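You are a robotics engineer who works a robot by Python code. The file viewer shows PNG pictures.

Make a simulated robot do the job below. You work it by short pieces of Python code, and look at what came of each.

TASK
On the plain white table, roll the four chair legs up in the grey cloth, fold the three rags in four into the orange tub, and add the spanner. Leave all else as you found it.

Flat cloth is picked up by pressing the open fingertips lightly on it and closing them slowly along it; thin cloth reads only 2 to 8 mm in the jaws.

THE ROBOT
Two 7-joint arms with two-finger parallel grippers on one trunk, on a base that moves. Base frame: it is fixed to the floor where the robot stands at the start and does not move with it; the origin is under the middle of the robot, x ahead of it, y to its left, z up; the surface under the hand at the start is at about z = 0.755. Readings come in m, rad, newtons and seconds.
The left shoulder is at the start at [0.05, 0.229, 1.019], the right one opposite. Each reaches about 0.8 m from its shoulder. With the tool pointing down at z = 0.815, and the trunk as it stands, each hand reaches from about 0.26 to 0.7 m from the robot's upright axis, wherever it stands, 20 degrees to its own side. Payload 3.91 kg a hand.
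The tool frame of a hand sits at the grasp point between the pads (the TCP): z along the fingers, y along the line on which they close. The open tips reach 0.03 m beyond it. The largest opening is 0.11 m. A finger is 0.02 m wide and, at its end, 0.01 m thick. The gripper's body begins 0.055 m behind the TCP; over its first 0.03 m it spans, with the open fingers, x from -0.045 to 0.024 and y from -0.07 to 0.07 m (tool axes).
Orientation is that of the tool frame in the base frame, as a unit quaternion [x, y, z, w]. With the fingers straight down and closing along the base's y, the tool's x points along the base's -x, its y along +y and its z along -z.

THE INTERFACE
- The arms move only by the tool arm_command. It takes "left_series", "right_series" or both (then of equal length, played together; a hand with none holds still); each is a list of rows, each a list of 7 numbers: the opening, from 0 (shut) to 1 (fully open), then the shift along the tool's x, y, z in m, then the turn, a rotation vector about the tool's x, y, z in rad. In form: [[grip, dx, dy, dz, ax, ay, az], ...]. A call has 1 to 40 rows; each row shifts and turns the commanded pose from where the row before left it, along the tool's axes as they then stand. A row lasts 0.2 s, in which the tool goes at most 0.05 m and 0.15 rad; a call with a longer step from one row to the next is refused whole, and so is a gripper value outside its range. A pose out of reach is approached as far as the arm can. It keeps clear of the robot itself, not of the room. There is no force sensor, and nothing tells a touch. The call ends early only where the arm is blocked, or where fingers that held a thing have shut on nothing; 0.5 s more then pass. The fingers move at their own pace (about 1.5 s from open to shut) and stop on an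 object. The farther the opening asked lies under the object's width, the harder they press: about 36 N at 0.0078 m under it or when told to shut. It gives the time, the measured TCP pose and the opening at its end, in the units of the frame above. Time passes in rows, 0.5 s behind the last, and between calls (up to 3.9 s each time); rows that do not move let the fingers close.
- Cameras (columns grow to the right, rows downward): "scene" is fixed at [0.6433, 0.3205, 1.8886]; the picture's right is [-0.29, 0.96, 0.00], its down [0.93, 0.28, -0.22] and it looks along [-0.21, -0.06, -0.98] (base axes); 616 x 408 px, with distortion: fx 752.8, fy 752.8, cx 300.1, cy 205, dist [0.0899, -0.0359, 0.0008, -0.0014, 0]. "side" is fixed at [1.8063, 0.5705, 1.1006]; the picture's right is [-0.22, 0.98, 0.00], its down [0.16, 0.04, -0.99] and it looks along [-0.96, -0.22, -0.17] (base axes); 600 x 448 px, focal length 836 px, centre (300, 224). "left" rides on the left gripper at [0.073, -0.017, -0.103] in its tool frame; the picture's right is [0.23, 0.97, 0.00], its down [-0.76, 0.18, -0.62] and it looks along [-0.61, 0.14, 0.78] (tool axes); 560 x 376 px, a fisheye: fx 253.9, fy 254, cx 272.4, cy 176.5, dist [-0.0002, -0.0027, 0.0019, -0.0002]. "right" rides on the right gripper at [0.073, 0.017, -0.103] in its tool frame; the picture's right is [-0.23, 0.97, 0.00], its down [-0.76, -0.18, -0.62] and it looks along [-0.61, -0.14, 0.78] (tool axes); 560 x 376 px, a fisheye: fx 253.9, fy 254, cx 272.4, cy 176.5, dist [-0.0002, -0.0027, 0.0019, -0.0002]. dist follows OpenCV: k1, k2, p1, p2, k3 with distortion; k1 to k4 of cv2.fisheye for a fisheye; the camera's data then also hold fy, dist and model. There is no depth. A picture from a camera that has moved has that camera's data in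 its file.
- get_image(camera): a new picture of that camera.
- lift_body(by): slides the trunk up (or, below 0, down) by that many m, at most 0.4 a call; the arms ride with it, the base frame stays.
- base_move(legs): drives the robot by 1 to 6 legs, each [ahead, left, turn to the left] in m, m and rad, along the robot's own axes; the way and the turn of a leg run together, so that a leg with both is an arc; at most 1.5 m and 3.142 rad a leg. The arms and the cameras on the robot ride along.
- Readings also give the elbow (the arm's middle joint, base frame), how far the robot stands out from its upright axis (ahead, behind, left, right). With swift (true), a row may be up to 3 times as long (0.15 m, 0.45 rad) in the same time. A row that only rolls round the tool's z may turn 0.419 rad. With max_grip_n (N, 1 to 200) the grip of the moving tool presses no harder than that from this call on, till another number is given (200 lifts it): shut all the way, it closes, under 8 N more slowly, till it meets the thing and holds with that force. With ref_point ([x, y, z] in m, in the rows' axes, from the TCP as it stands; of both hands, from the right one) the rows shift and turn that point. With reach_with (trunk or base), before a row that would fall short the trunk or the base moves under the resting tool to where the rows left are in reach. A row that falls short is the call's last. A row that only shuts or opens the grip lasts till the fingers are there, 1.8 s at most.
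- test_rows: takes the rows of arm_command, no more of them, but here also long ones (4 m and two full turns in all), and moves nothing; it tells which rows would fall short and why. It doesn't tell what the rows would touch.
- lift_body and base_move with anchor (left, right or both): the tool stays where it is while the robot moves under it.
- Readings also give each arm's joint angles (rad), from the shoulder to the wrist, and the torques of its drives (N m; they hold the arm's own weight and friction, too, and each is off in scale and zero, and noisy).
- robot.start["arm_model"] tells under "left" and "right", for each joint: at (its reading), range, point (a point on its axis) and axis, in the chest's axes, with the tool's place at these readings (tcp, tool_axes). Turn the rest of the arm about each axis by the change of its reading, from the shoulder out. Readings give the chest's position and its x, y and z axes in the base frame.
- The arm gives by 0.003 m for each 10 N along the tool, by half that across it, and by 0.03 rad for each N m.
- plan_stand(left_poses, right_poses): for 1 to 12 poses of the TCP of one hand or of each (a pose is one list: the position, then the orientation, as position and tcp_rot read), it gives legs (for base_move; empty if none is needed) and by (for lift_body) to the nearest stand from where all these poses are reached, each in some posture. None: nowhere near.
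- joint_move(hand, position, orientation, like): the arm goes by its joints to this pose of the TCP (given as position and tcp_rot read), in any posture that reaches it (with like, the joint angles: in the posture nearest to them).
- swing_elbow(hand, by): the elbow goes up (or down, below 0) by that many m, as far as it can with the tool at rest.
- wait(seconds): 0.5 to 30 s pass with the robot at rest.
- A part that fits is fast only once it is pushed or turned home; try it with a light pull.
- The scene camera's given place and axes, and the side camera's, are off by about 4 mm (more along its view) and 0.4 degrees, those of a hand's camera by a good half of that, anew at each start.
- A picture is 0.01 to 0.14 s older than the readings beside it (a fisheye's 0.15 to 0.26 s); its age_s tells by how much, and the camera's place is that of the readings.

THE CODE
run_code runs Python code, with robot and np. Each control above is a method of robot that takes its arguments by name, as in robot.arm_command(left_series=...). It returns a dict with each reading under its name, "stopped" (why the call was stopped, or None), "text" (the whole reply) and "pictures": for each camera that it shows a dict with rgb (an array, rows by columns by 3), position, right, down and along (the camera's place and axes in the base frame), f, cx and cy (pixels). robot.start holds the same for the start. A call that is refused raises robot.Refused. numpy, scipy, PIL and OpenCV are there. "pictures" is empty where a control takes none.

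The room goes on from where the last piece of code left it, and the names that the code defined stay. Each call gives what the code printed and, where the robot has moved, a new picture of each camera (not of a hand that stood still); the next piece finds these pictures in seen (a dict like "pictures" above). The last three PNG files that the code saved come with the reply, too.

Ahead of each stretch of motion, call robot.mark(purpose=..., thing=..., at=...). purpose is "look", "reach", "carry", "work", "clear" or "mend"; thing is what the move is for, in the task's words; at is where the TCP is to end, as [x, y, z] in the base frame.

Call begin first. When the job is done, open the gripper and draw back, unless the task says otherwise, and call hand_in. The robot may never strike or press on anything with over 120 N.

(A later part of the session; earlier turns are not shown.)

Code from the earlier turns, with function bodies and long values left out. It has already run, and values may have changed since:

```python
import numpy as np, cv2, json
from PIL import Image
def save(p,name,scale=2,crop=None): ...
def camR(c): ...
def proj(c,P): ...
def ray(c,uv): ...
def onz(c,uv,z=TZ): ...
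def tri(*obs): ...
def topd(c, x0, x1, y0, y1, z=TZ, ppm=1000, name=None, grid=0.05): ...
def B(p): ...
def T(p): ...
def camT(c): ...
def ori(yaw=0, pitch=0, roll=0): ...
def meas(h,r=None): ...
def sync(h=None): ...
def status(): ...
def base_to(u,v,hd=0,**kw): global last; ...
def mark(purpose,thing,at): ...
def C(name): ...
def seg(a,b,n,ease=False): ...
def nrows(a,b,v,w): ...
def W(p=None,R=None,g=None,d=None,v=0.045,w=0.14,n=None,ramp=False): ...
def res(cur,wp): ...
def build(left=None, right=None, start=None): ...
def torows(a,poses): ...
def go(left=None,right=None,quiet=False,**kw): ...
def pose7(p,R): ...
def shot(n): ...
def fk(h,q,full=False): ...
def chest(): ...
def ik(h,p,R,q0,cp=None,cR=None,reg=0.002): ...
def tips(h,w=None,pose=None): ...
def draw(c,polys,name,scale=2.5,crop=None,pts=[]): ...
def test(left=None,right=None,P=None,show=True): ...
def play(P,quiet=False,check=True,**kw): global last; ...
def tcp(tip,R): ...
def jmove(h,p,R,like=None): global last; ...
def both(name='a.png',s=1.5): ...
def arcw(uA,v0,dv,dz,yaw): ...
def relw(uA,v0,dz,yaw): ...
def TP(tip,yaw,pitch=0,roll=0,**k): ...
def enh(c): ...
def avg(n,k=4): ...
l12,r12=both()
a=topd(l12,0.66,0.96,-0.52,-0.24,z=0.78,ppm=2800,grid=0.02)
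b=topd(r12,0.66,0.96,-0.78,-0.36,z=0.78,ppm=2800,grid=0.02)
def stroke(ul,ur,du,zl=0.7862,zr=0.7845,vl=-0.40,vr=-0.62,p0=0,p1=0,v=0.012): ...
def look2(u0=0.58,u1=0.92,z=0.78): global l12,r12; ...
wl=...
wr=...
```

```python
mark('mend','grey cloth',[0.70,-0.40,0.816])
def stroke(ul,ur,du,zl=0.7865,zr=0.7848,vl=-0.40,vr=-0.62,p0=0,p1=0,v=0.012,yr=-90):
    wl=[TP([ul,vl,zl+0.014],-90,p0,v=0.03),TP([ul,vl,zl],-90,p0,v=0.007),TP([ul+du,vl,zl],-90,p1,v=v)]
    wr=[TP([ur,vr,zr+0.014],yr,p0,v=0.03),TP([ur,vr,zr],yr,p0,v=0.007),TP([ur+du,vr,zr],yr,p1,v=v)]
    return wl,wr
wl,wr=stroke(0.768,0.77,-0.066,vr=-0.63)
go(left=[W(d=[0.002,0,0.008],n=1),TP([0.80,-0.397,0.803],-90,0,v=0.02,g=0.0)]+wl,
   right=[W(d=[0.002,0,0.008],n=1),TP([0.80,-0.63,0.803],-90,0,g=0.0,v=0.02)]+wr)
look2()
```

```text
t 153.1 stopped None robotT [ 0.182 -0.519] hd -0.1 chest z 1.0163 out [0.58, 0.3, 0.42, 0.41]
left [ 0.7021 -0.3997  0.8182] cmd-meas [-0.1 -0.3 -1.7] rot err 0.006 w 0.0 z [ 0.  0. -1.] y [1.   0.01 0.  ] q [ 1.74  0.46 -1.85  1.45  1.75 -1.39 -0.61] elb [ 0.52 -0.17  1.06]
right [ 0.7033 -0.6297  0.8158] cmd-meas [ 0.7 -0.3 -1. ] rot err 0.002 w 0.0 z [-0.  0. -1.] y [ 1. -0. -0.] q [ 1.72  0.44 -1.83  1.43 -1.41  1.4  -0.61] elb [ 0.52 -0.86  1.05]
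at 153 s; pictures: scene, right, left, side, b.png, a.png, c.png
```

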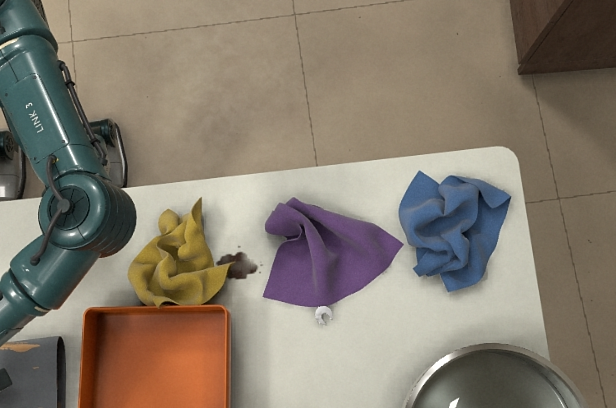

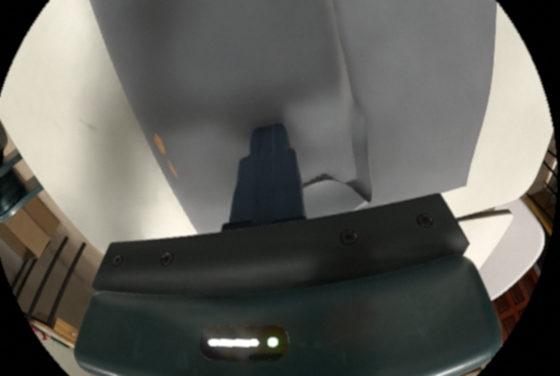

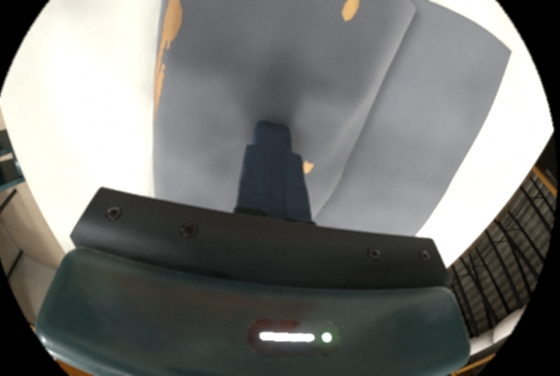

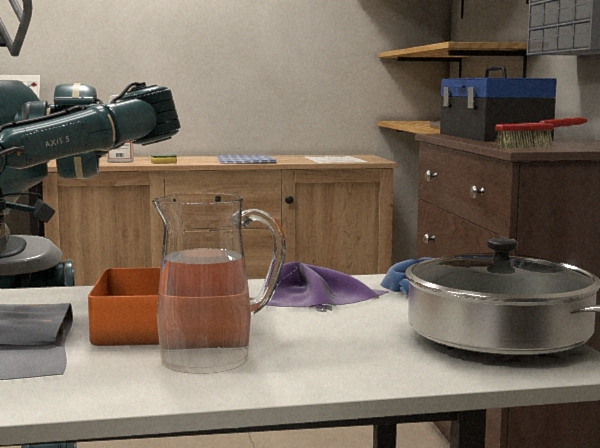

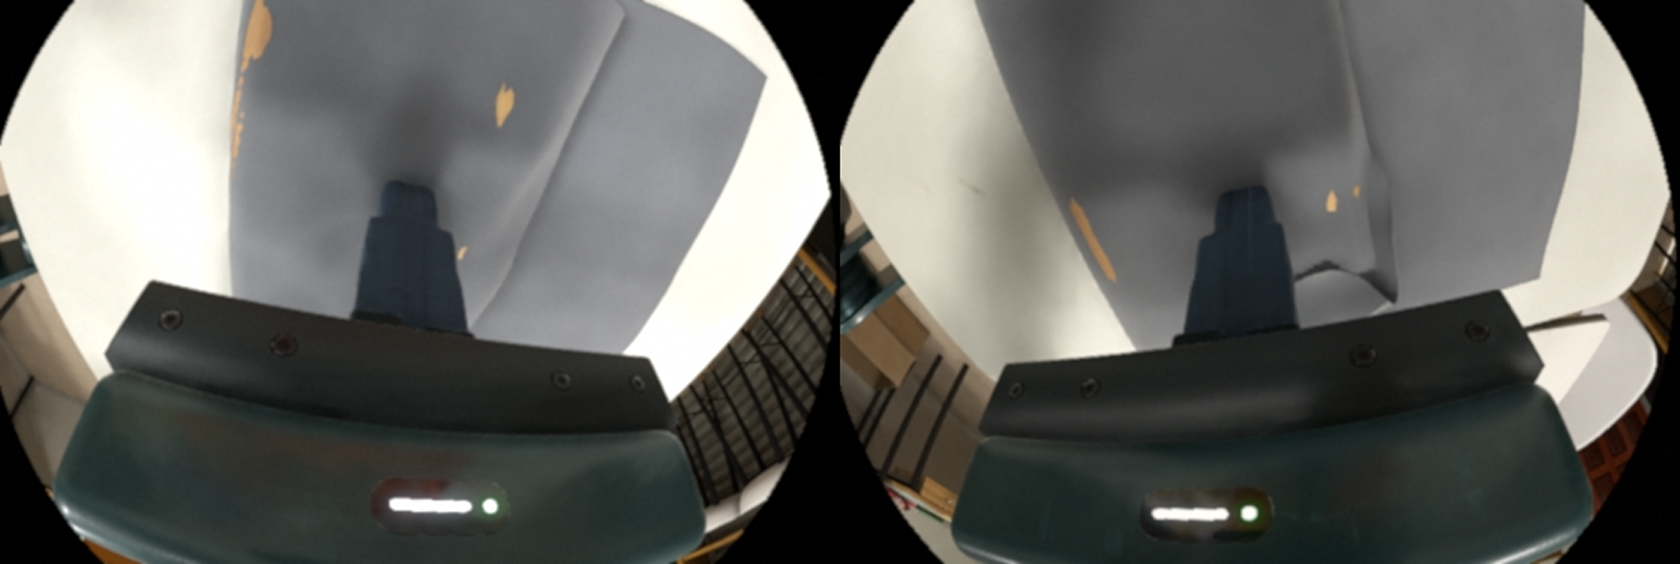

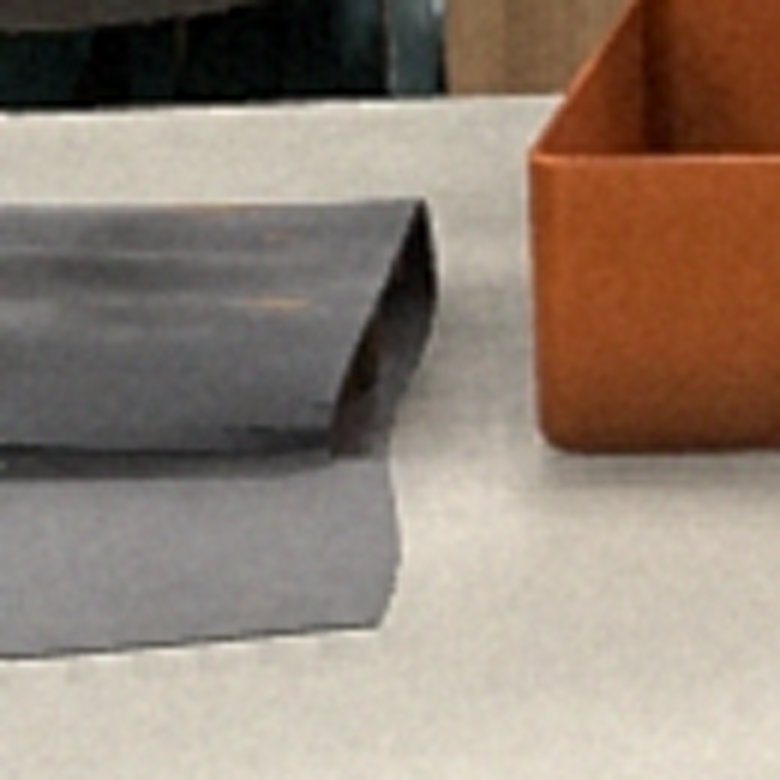

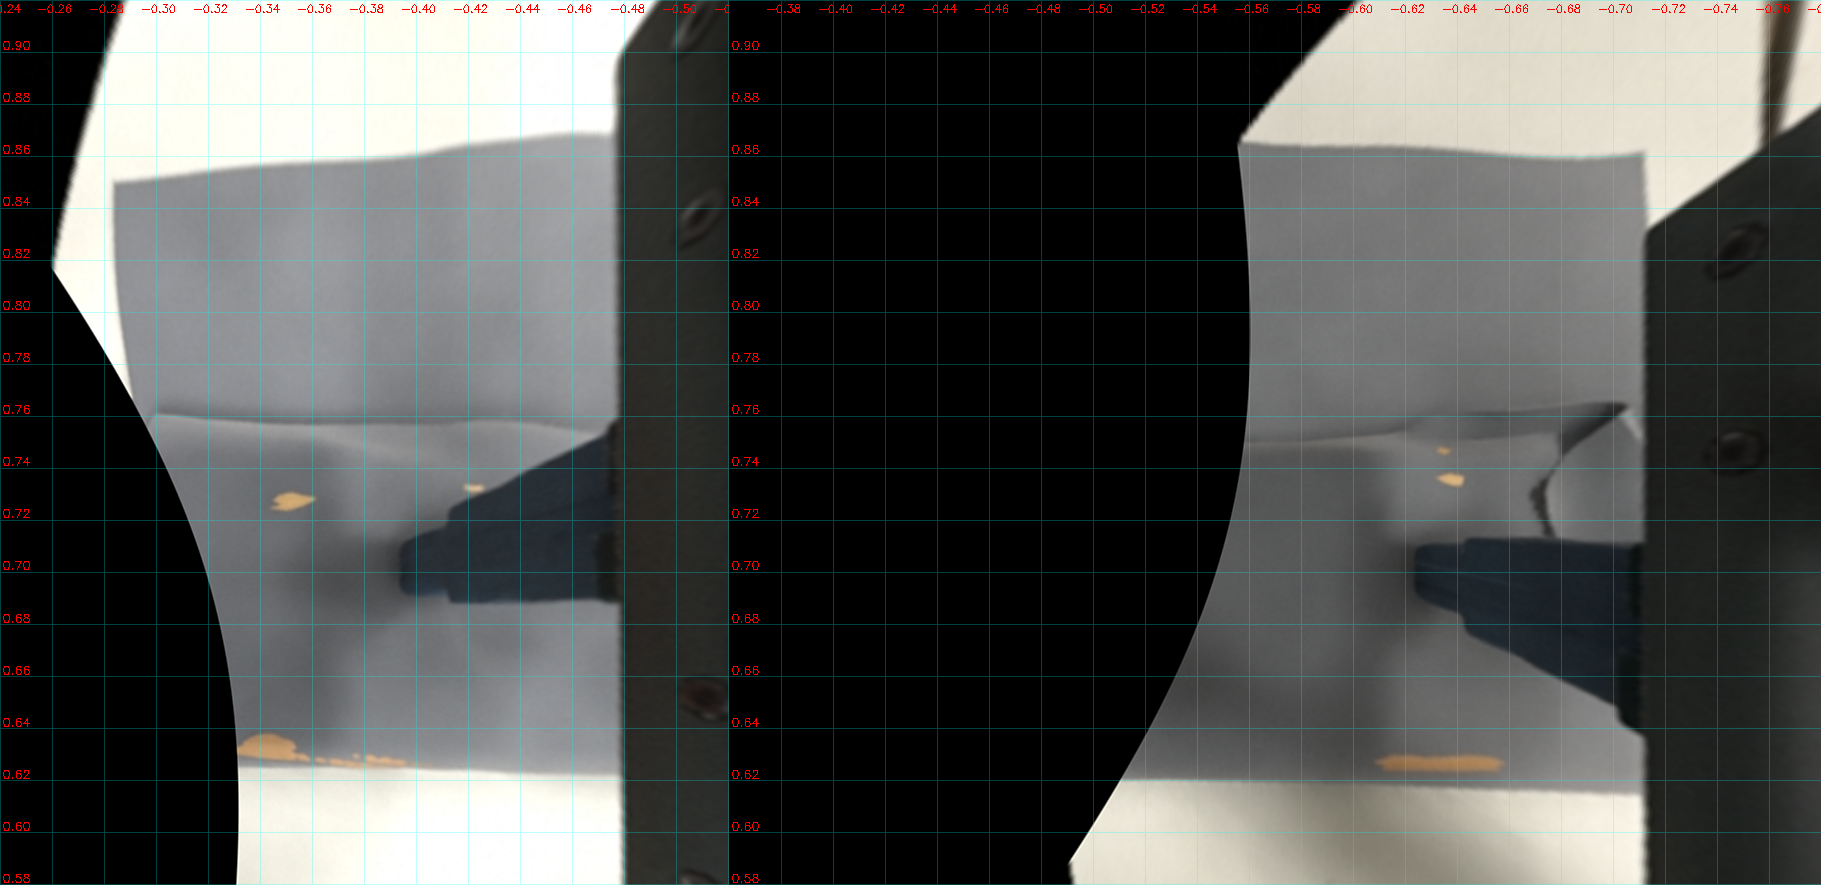

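```python
mark('work','grey cloth',[0.762,-0.51,0.79])
wl=[W(d=[0,0,0.012],n=1),TP([0.765,-0.34,0.805],-90,-4,v=0.035),TP([0.782,-0.325,0.785],-90,-6,v=0.02),TP([0.780,-0.325,0.761],-90,-8,v=0.012),TP([0.752,-0.328,0.7605],-90,-10,v=0.01),TP([0.758,-0.43,0.7605],-90,-10,v=0.022),TP([0.759,-0.515,0.7605],-90,-10,v=0.022),TP([0.775,-0.50,0.768],-90,-8,v=0.02),TP([0.765,-0.47,0.81],-90,-2,v=0.03)]
wr=[W(d=[0,0,0.012],n=1),TP([0.765,-0.555,0.805],-90,-4,v=0.035),TP([0.784,-0.535,0.785],-90,-6,v=0.02),TP([0.782,-0.535,0.7585],-90,-8,v=0.012),TP([0.759,-0.538,0.758],-90,-10,v=0.01),TP([0.760,-0.64,0.758],-90,-10,v=0.022),TP([0.759,-0.725,0.758],-90,-10,v=0.022),TP([0.775,-0.725,0.768],-90,-8,v=0.02),TP([0.765,-0.69,0.81],-90,-2,v=0.03)]
go(left=wl+[TP([0.66,-0.41,0.812],-90,0,v=0.04)],right=wr+[TP([0.66,-0.63,0.812],-90,0,v=0.04)])
look2()
```

```text
29 rows: right hand would fall short: row 7, 9 (row 7: joint 4 at its end (1 is at the shoulder); short by 0.009 m and 0.017 rad; another posture of the arm reaches the last pose; with reach_with the robot looks for a place from which the rows are in reach)
Traceback (most recent call last):
  File "code61", line 5, in <module>
    go(left=wl+[TP([0.66,-0.41,0.812],-90,0,v=0.04)],right=wr+[TP([0.66,-0.63,0.812],-90,0,v=0.04)])
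    ~~^^^^^^^^^^^^^^^^^^^^^^^^^^^^^^^^^^^^^^^^^^^^^^^^^^^^^^^^^^^^^^^^^^^^^^^^^^^^^^^^^^^^^^^^^^^^^^
  File "code6", line 58, in go
    def go(left=None,right=None,quiet=False,**kw): return play(build(left,right),quiet,**kw)
                                                          ~~~~^^^^^^^^^^^^^^^^^^^^^^^^^^^^^^
  File "code21", line 14, in play
    if check and not test(P=P,show=False): raise RuntimeError('not in reach; nothing moved')
                                           ^^^^^^^^^^^^^^^^^^^^^^^^^^^^^^^^^^^^^^^^^^^^^^^^^
RuntimeError: not in reach; nothing moved
at 153 s; pictures: scene, side
```

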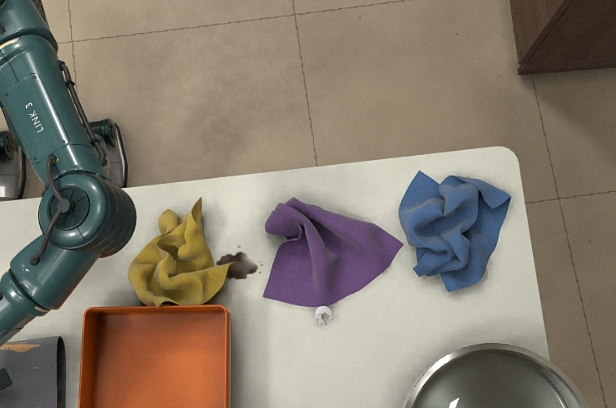

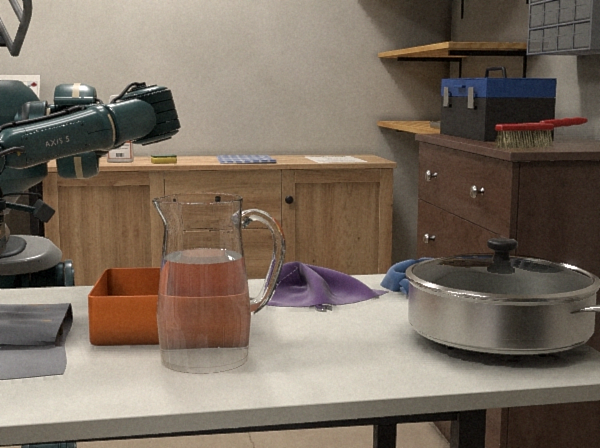

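```python
wl=[W(d=[0,0,0.012],n=1),TP([0.765,-0.34,0.805],-90,0,v=0.035),TP([0.782,-0.325,0.785],-90,-2,v=0.02),TP([0.780,-0.325,0.762],-90,-3,v=0.012),TP([0.753,-0.328,0.762],-90,-7,v=0.01),TP([0.759,-0.43,0.762],-90,-7,v=0.022),TP([0.760,-0.51,0.762],-90,-6,v=0.022),TP([0.772,-0.50,0.768],-90,-3,v=0.02),TP([0.765,-0.47,0.81],-90,0,v=0.03)]
wr=[W(d=[0,0,0.012],n=1),TP([0.765,-0.56,0.805],-90,0,v=0.035),TP([0.78,-0.545,0.785],-90,0,v=0.02),TP([0.779,-0.545,0.7595],-90,-1,v=0.012),TP([0.760,-0.548,0.7592],-90,-6,v=0.01),TP([0.761,-0.645,0.7592],-90,-7,v=0.022),TP([0.760,-0.725,0.7592],-90,-7,v=0.022),TP([0.773,-0.725,0.768],-90,-4,v=0.02),TP([0.765,-0.69,0.81],-90,0,v=0.03)]
go(left=wl+[TP([0.66,-0.41,0.812],-90,0,v=0.04)],right=wr+[TP([0.66,-0.63,0.812],-90,0,v=0.04)])
look2()
```

```text
t 159.4 stopped None robotT [ 0.183 -0.519] hd -0.1 chest z 1.0171 out [0.53, 0.3, 0.43, 0.43]
left [ 0.6609 -0.4095  0.8421] cmd-meas [-0.9 -0.5 -0.1] rot err 0.006 w 0.0 z [-0.   -0.01 -1.  ] y [ 1.  0. -0.] q [ 1.8   0.52 -1.83  1.64  1.76 -1.41 -0.48] elb [ 0.51 -0.15  1.08]
right [ 0.6598 -0.6302  0.8414] cmd-meas [0.2 0.2 0.6] rot err 0.002 w 0.0 z [ 0.  0. -1.] y [1. 0. 0.] q [ 1.78  0.52 -1.81  1.65 -1.4   1.42 -0.48] elb [ 0.51 -0.89  1.07]
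at 159 s; pictures: scene, right, left, side, b.png, a.png, c.png
```

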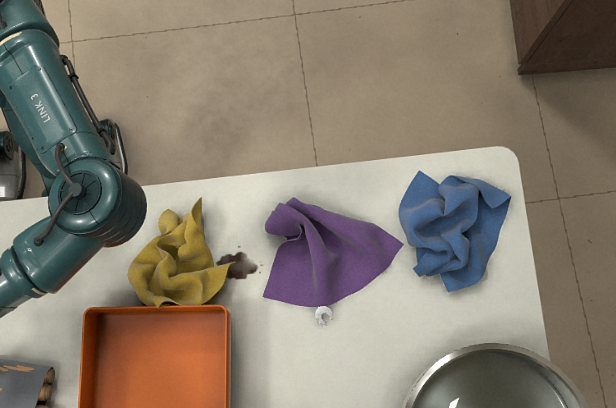

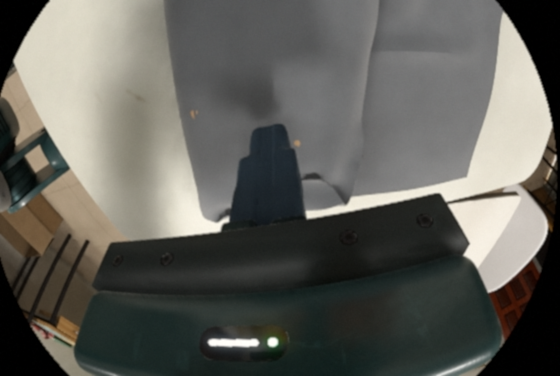

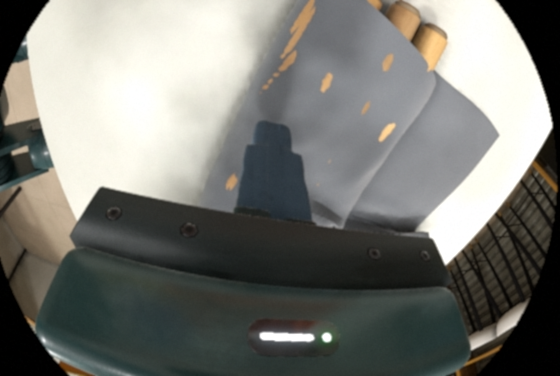

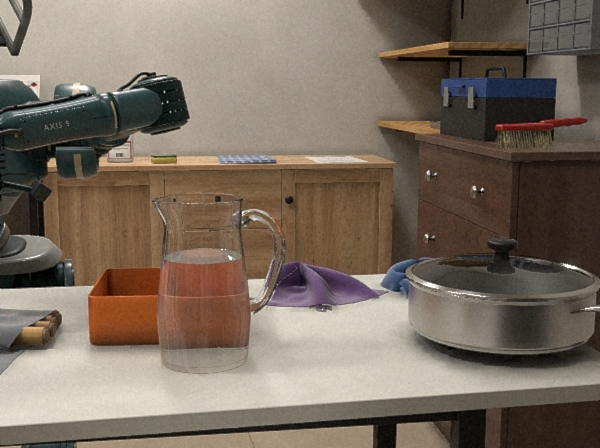

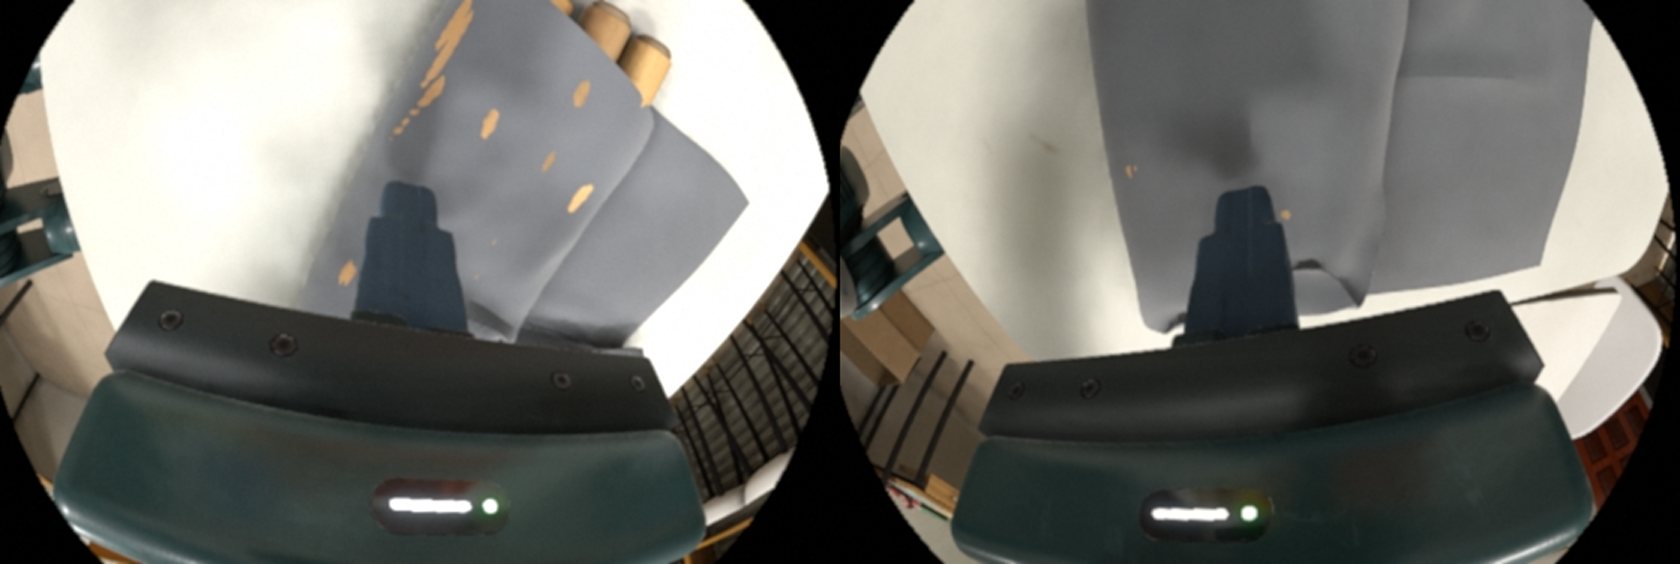

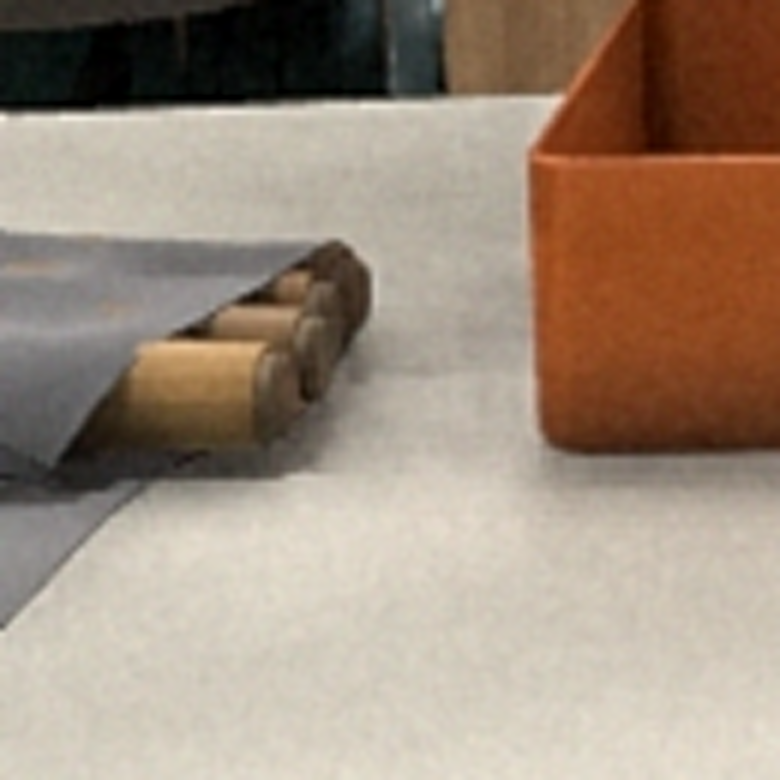

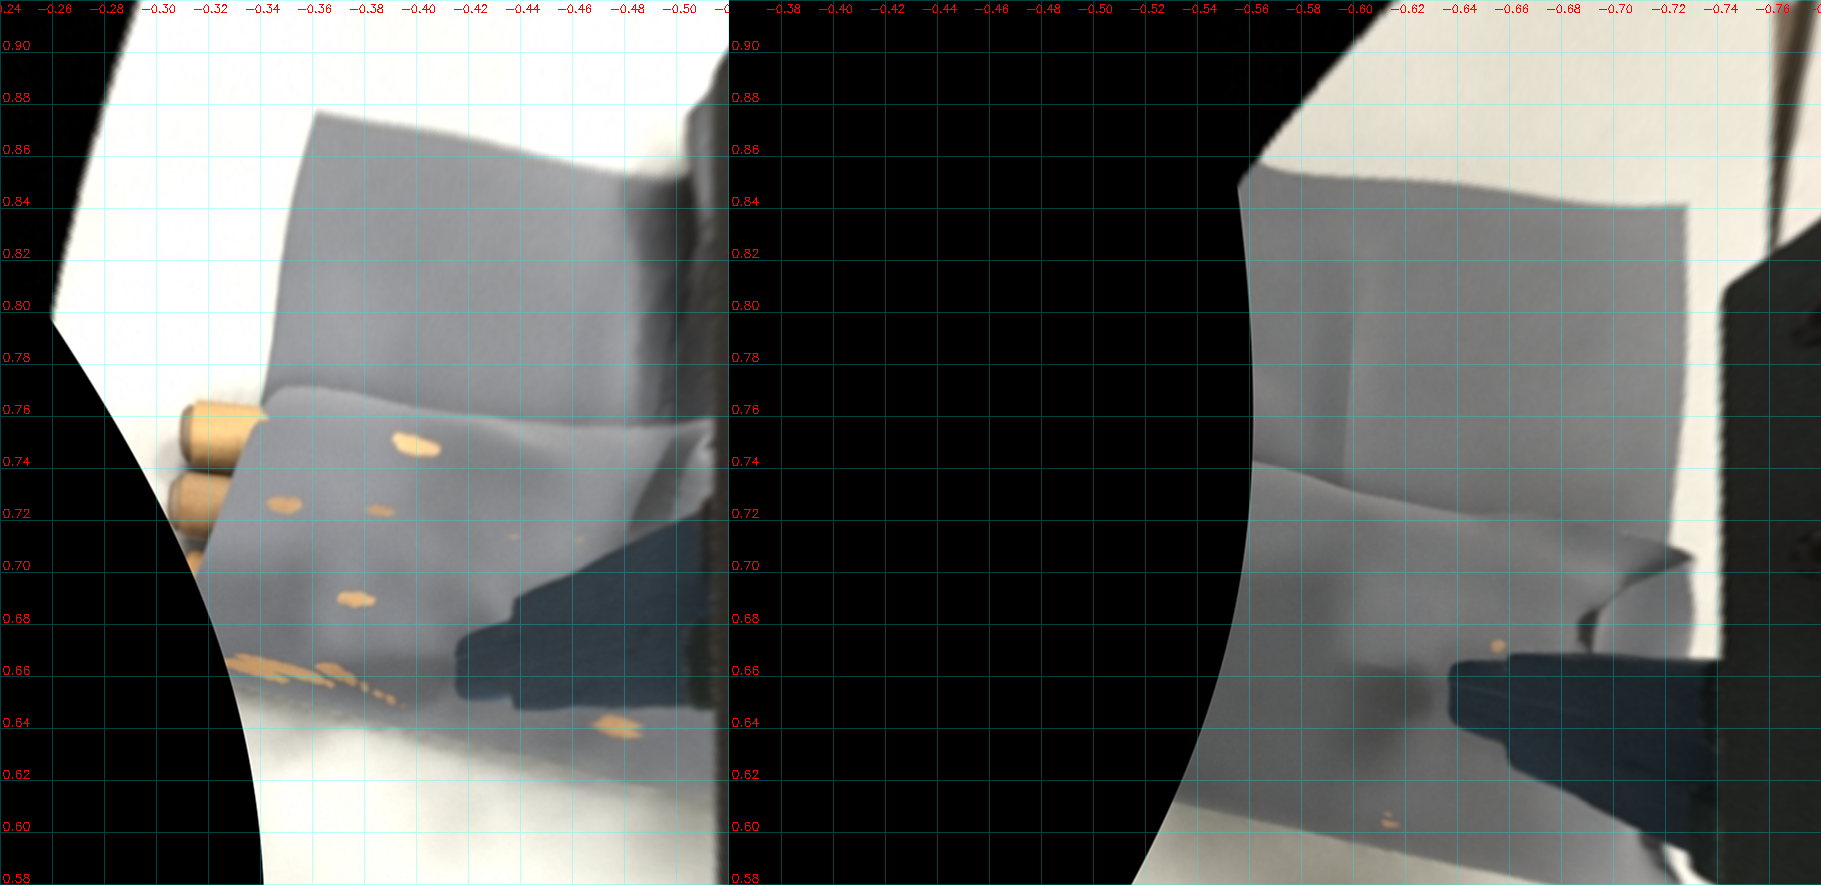

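```python
import inspect
status()
```

```text
t 159.4 stopped None robotT [ 0.183 -0.519] hd -0.1 chest z 1.0171 out [0.53, 0.3, 0.43, 0.43]
left [ 0.6609 -0.4095  0.8421] cmd-meas [-0.9 -0.5 -0.1] rot err 0.006 w 0.0 z [-0.   -0.01 -1.  ] y [ 1.  0. -0.] q [ 1.8   0.52 -1.83  1.64  1.76 -1.41 -0.48] elb [ 0.51 -0.15  1.08]
right [ 0.6598 -0.6302  0.8414] cmd-meas [0.2 0.2 0.6] rot err 0.002 w 0.0 z [ 0.  0. -1.] y [1. 0. 0.] q [ 1.78  0.52 -1.81  1.65 -1.4   1.42 -0.48] elb [ 0.51 -0.89  1.07]
at 159 s; pictures: none, as the robot has not moved
```

```python
l,r=both('b.png',1.6)
save(avg('side'),'a.png',2)
save(avg('scene'),'c.png',2)
```

```text
at 159 s; pictures: b.png, a.png, c.png
```

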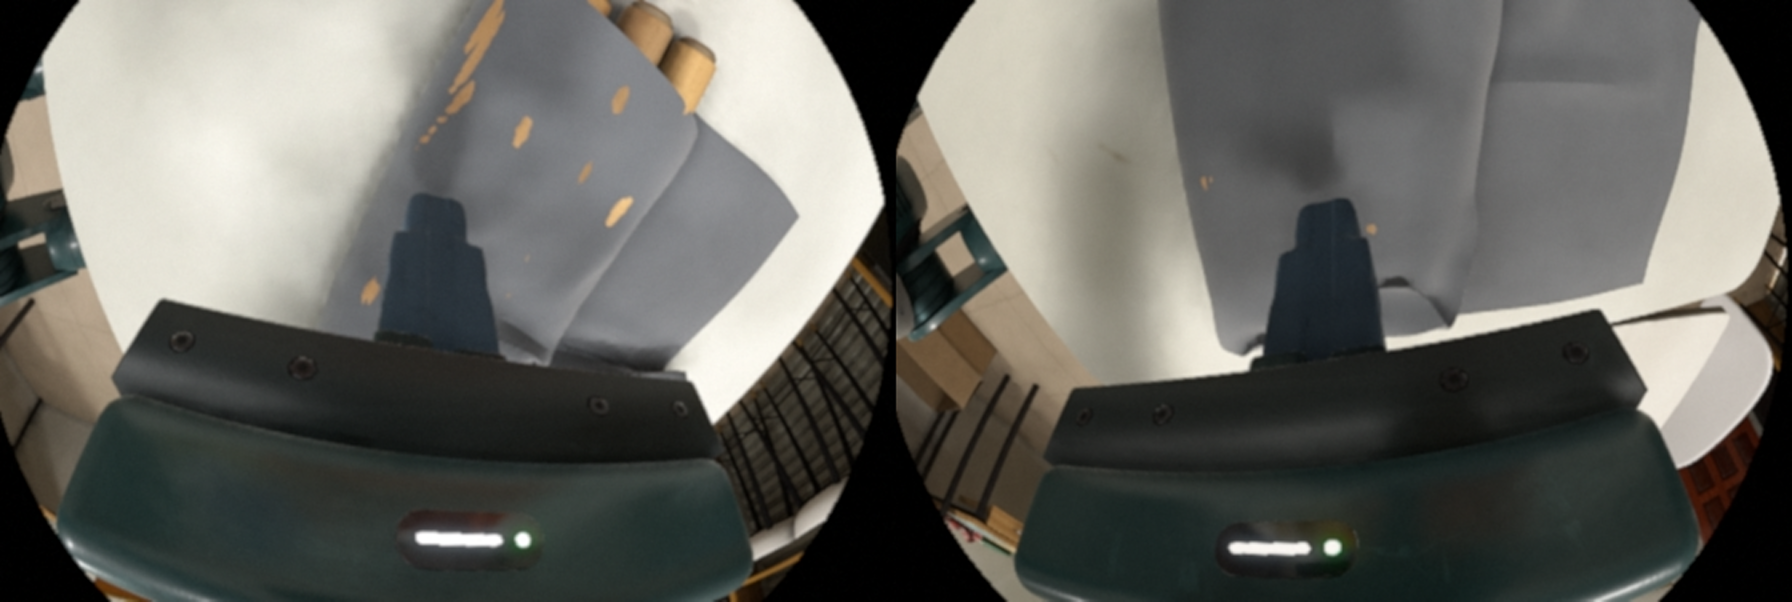

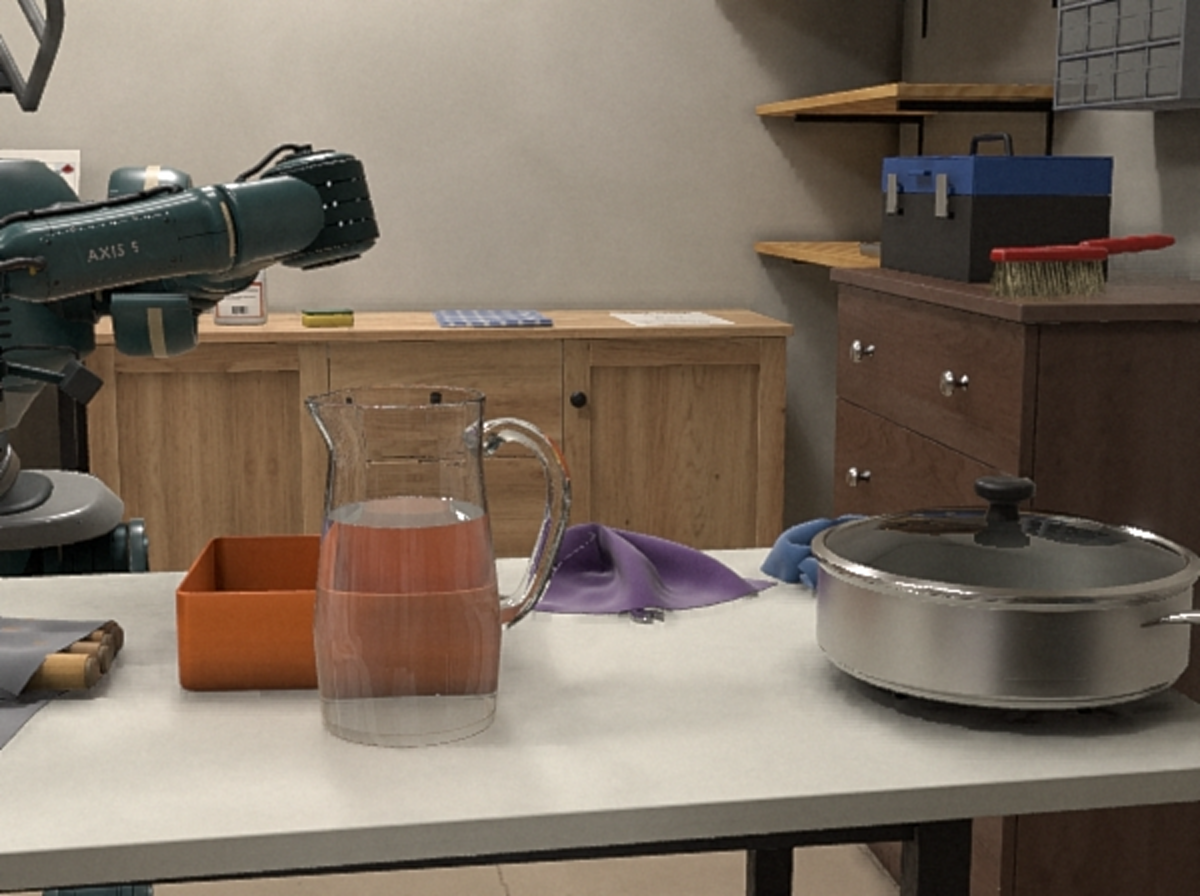

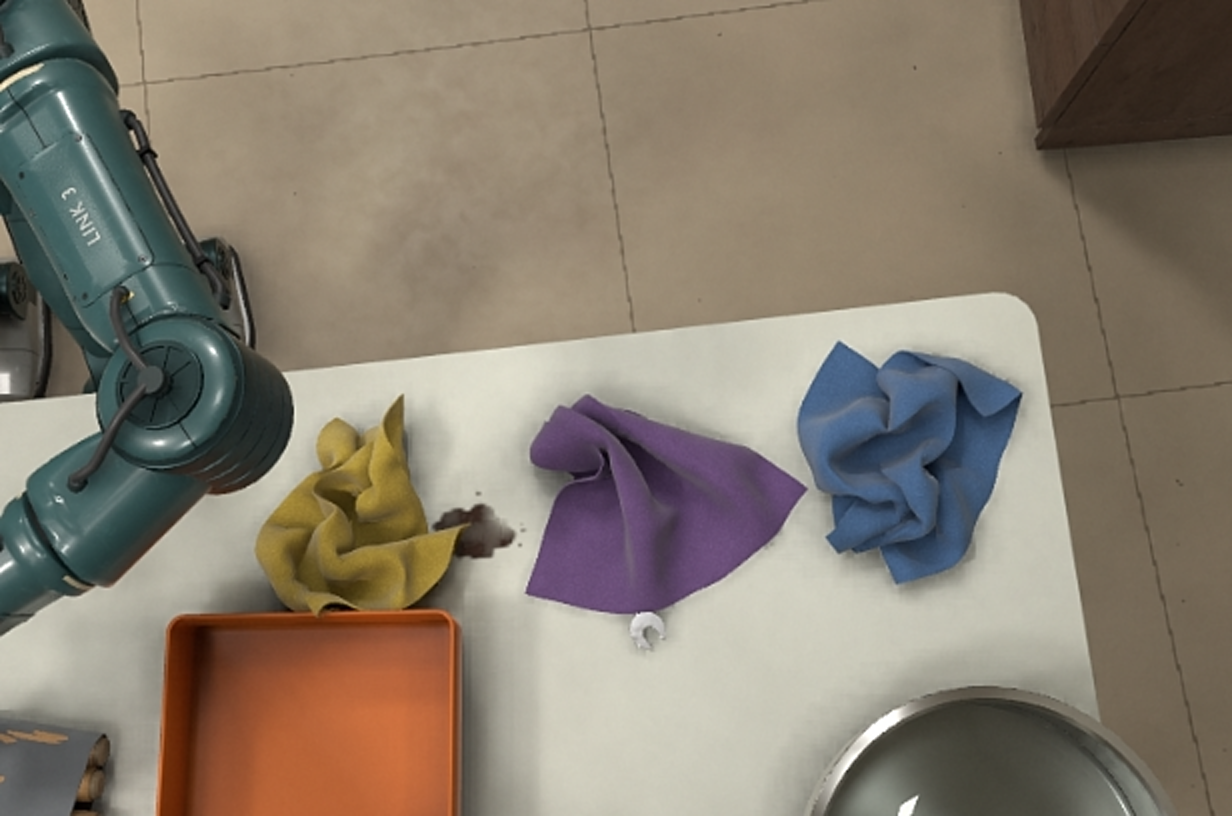

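View /workdir/runs/start0/b.png

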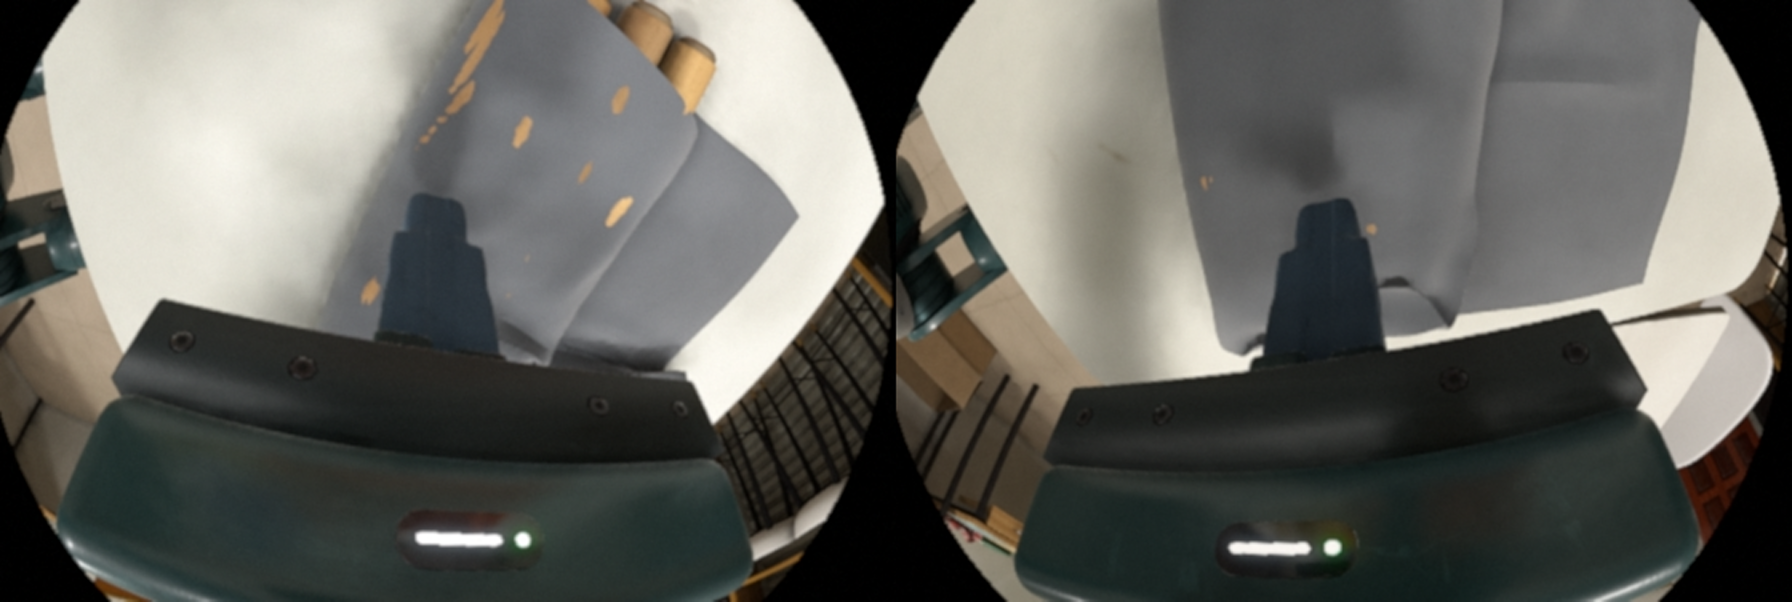

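```python
l,r=avg('left',3),avg('right',3)
a=topd(enh(l),0.55,0.95,-0.60,-0.26,z=0.756,ppm=2000,grid=0.02); b=topd(enh(r),0.55,0.95,-0.80,-0.40,z=0.756,ppm=2000,grid=0.02)
Image.fromarray(np.hstack([a,b])).save('a.png')
a=topd(enh(l),0.55,0.95,-0.60,-0.26,z=0.785,ppm=2000,grid=0.02); b=topd(enh(r),0.55,0.95,-0.80,-0.40,z=0.785,ppm=2000,grid=0.02)
Image.fromarray(np.hstack([a,b])).save('b.png')
save(avg('side',6),'c.png',8,(0,290,110,390))
```

```text
at 159 s; pictures: a.png, b.png, c.png
```

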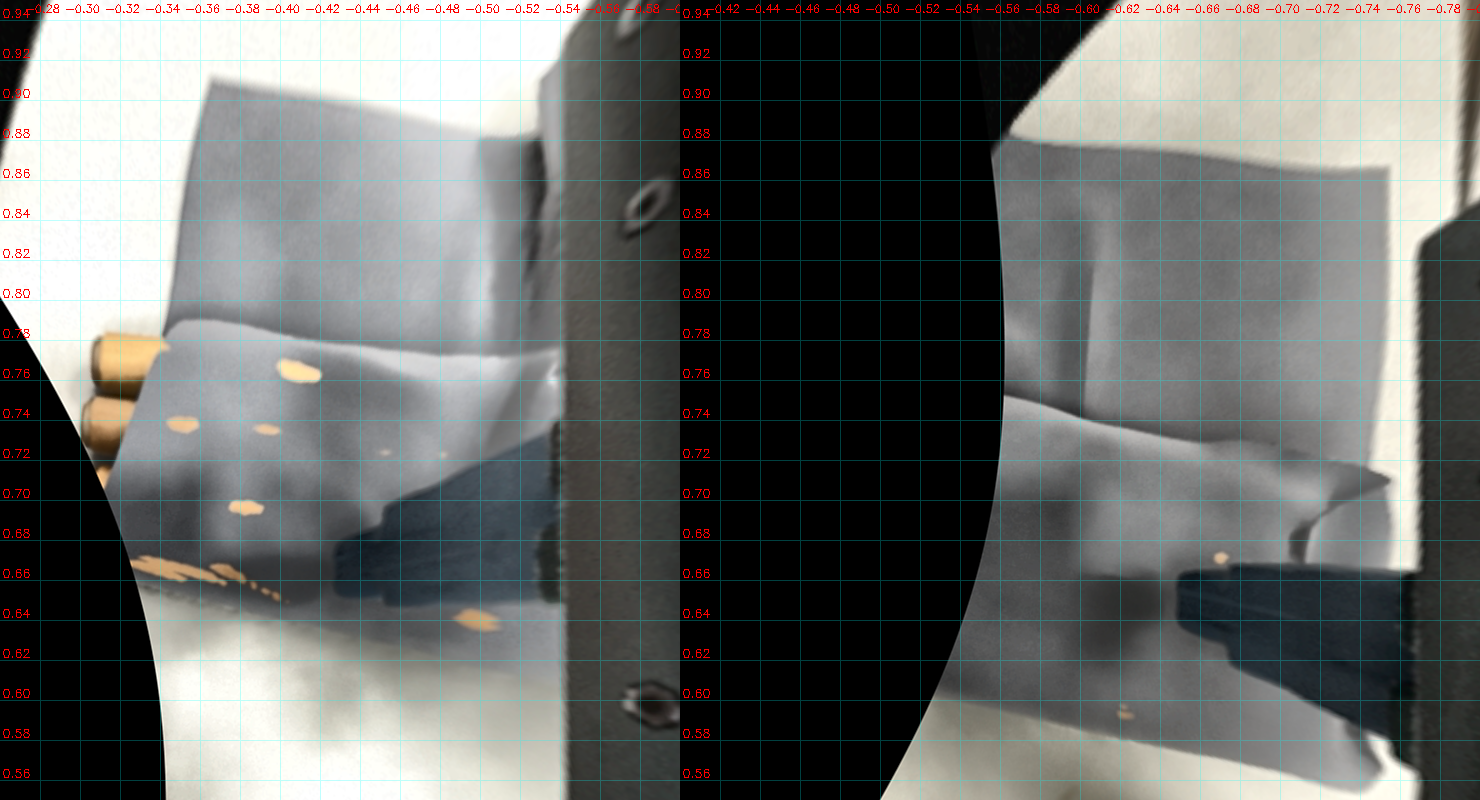

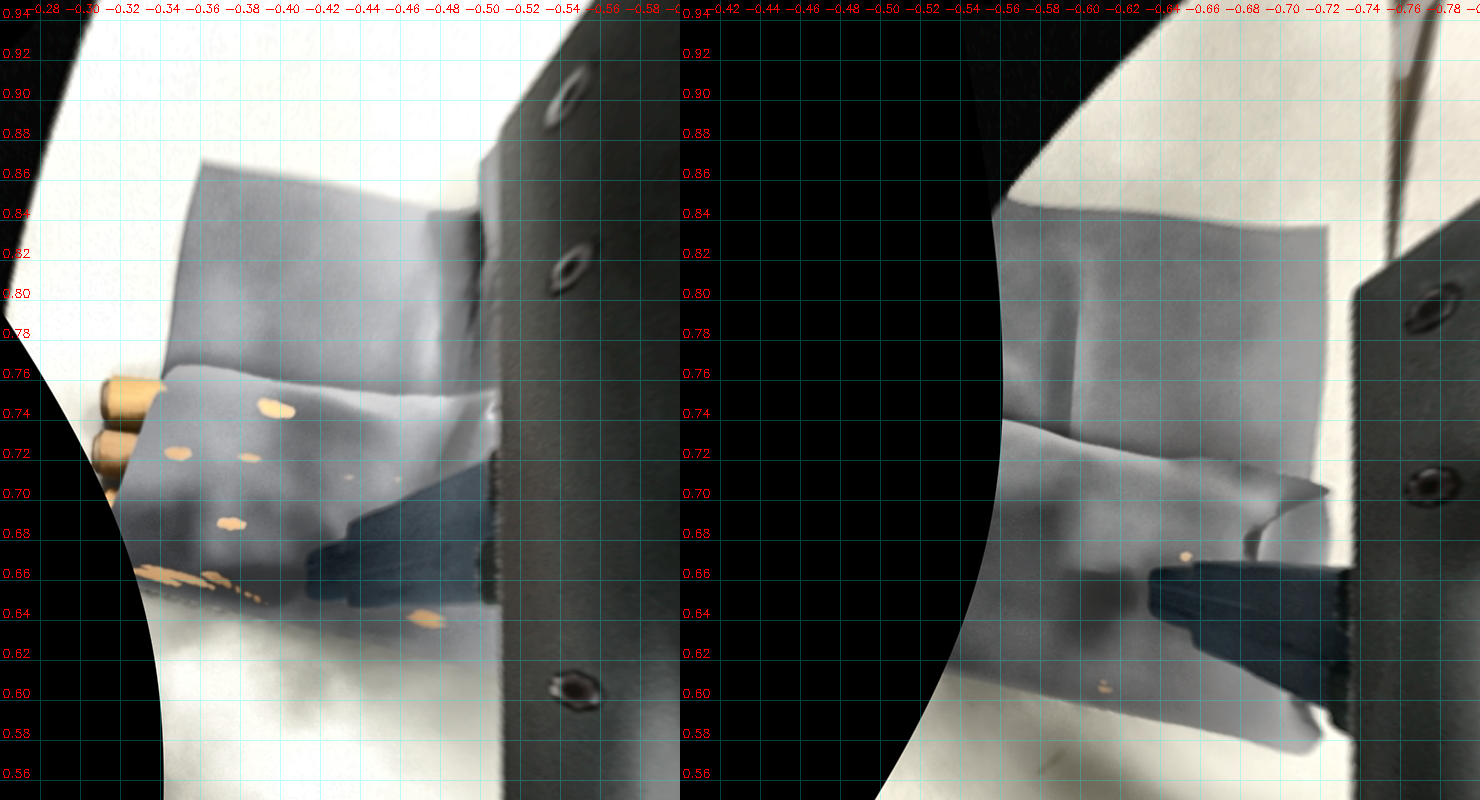

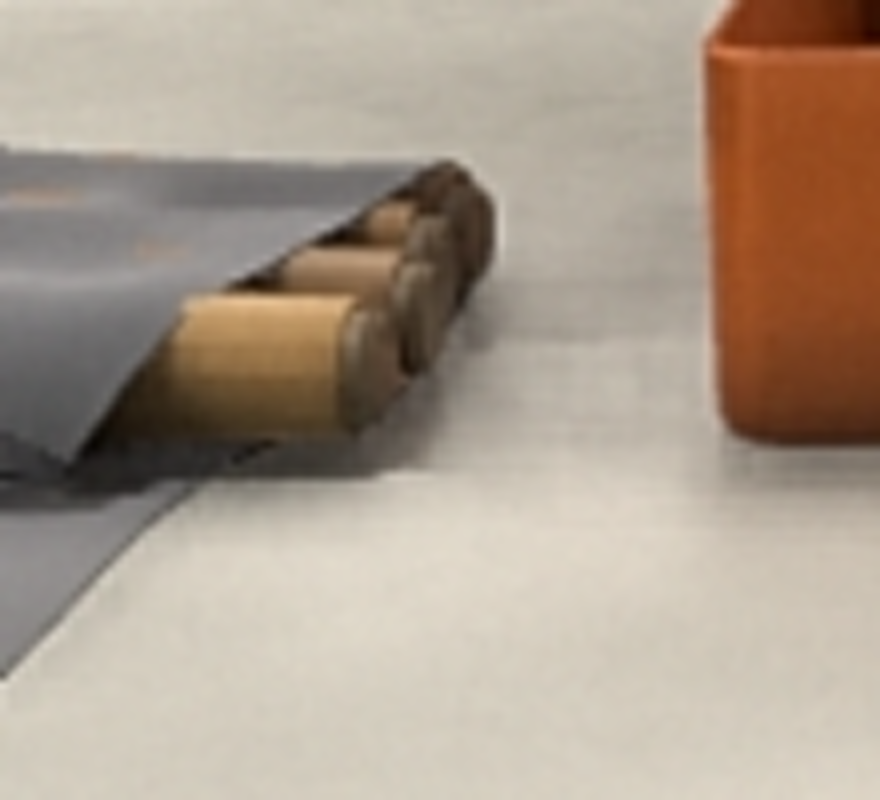

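```python
mark('mend','grey cloth',[0.812,-0.345,0.787])
wl=[TP([0.805,-0.39,0.80],-90,v=0.04),TP([0.805,-0.39,0.764],-90,v=0.02),TP([0.805,-0.39,0.7562],-90,v=0.005)]
wr=[TP([0.69,-0.62,0.802],-90,g=0.18,v=0.03),TP([0.69,-0.62,0.791],-90,v=0.01),TP([0.69,-0.62,0.7835],-90,v=0.005)]
go(wl,wr)
go([TP([0.811,-0.345,0.7562],-90,v=0.008)])
look2(0.56,0.94,0.756)
```

```text
t 161.4 stopped None robotT [ 0.182 -0.519] hd -0.1 chest z 1.0167 out [0.68, 0.3, 0.33, 0.41]
left [ 0.8055 -0.3892  0.7917] cmd-meas [-0.5 -0.8 -5.5] rot err 0.005 w 0.0 z [ 0.  0. -1.] y [1. 0. 0.] q [ 1.6   0.18 -1.84  0.74  1.78 -1.42 -1.03] elb [ 0.54 -0.25  1.02]
right [ 0.689  -0.6195  0.8156] cmd-meas [ 1.  -0.5 -2.1] rot err 0.006 w 0.02 z [ 0.01  0.   -1.  ] y [1.   0.   0.01] q [ 1.72  0.44 -1.82  1.49 -1.42  1.39 -0.55] elb [ 0.52 -0.86  1.06]
t 163.0 stopped None robotT [ 0.182 -0.519] hd -0.1 chest z 1.0165 out [0.68, 0.3, 0.35, 0.41]
left [ 0.8116 -0.3467  0.7916] cmd-meas [-0.6  1.7 -5.4] rot err 0.007 w 0.0 z [ 0.01 -0.   -1.  ] y [ 1.   -0.    0.01] q [ 1.6   0.26 -1.82  0.74  1.77 -1.42 -1.1 ] elb [ 0.54 -0.23  1.02]
right [ 0.689  -0.6195  0.8156] cmd-meas [ 1.  -0.5 -2.1] rot err 0.006 w 0.02 z [ 0.01  0.   -1.  ] y [1.   0.   0.01] q [ 1.72  0.44 -1.82  1.49 -1.42  1.39 -0.55] elb [ 0.52 -0.86  1.05]
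at 163 s; pictures: scene, right, left, side, b.png, a.png, c.png
```

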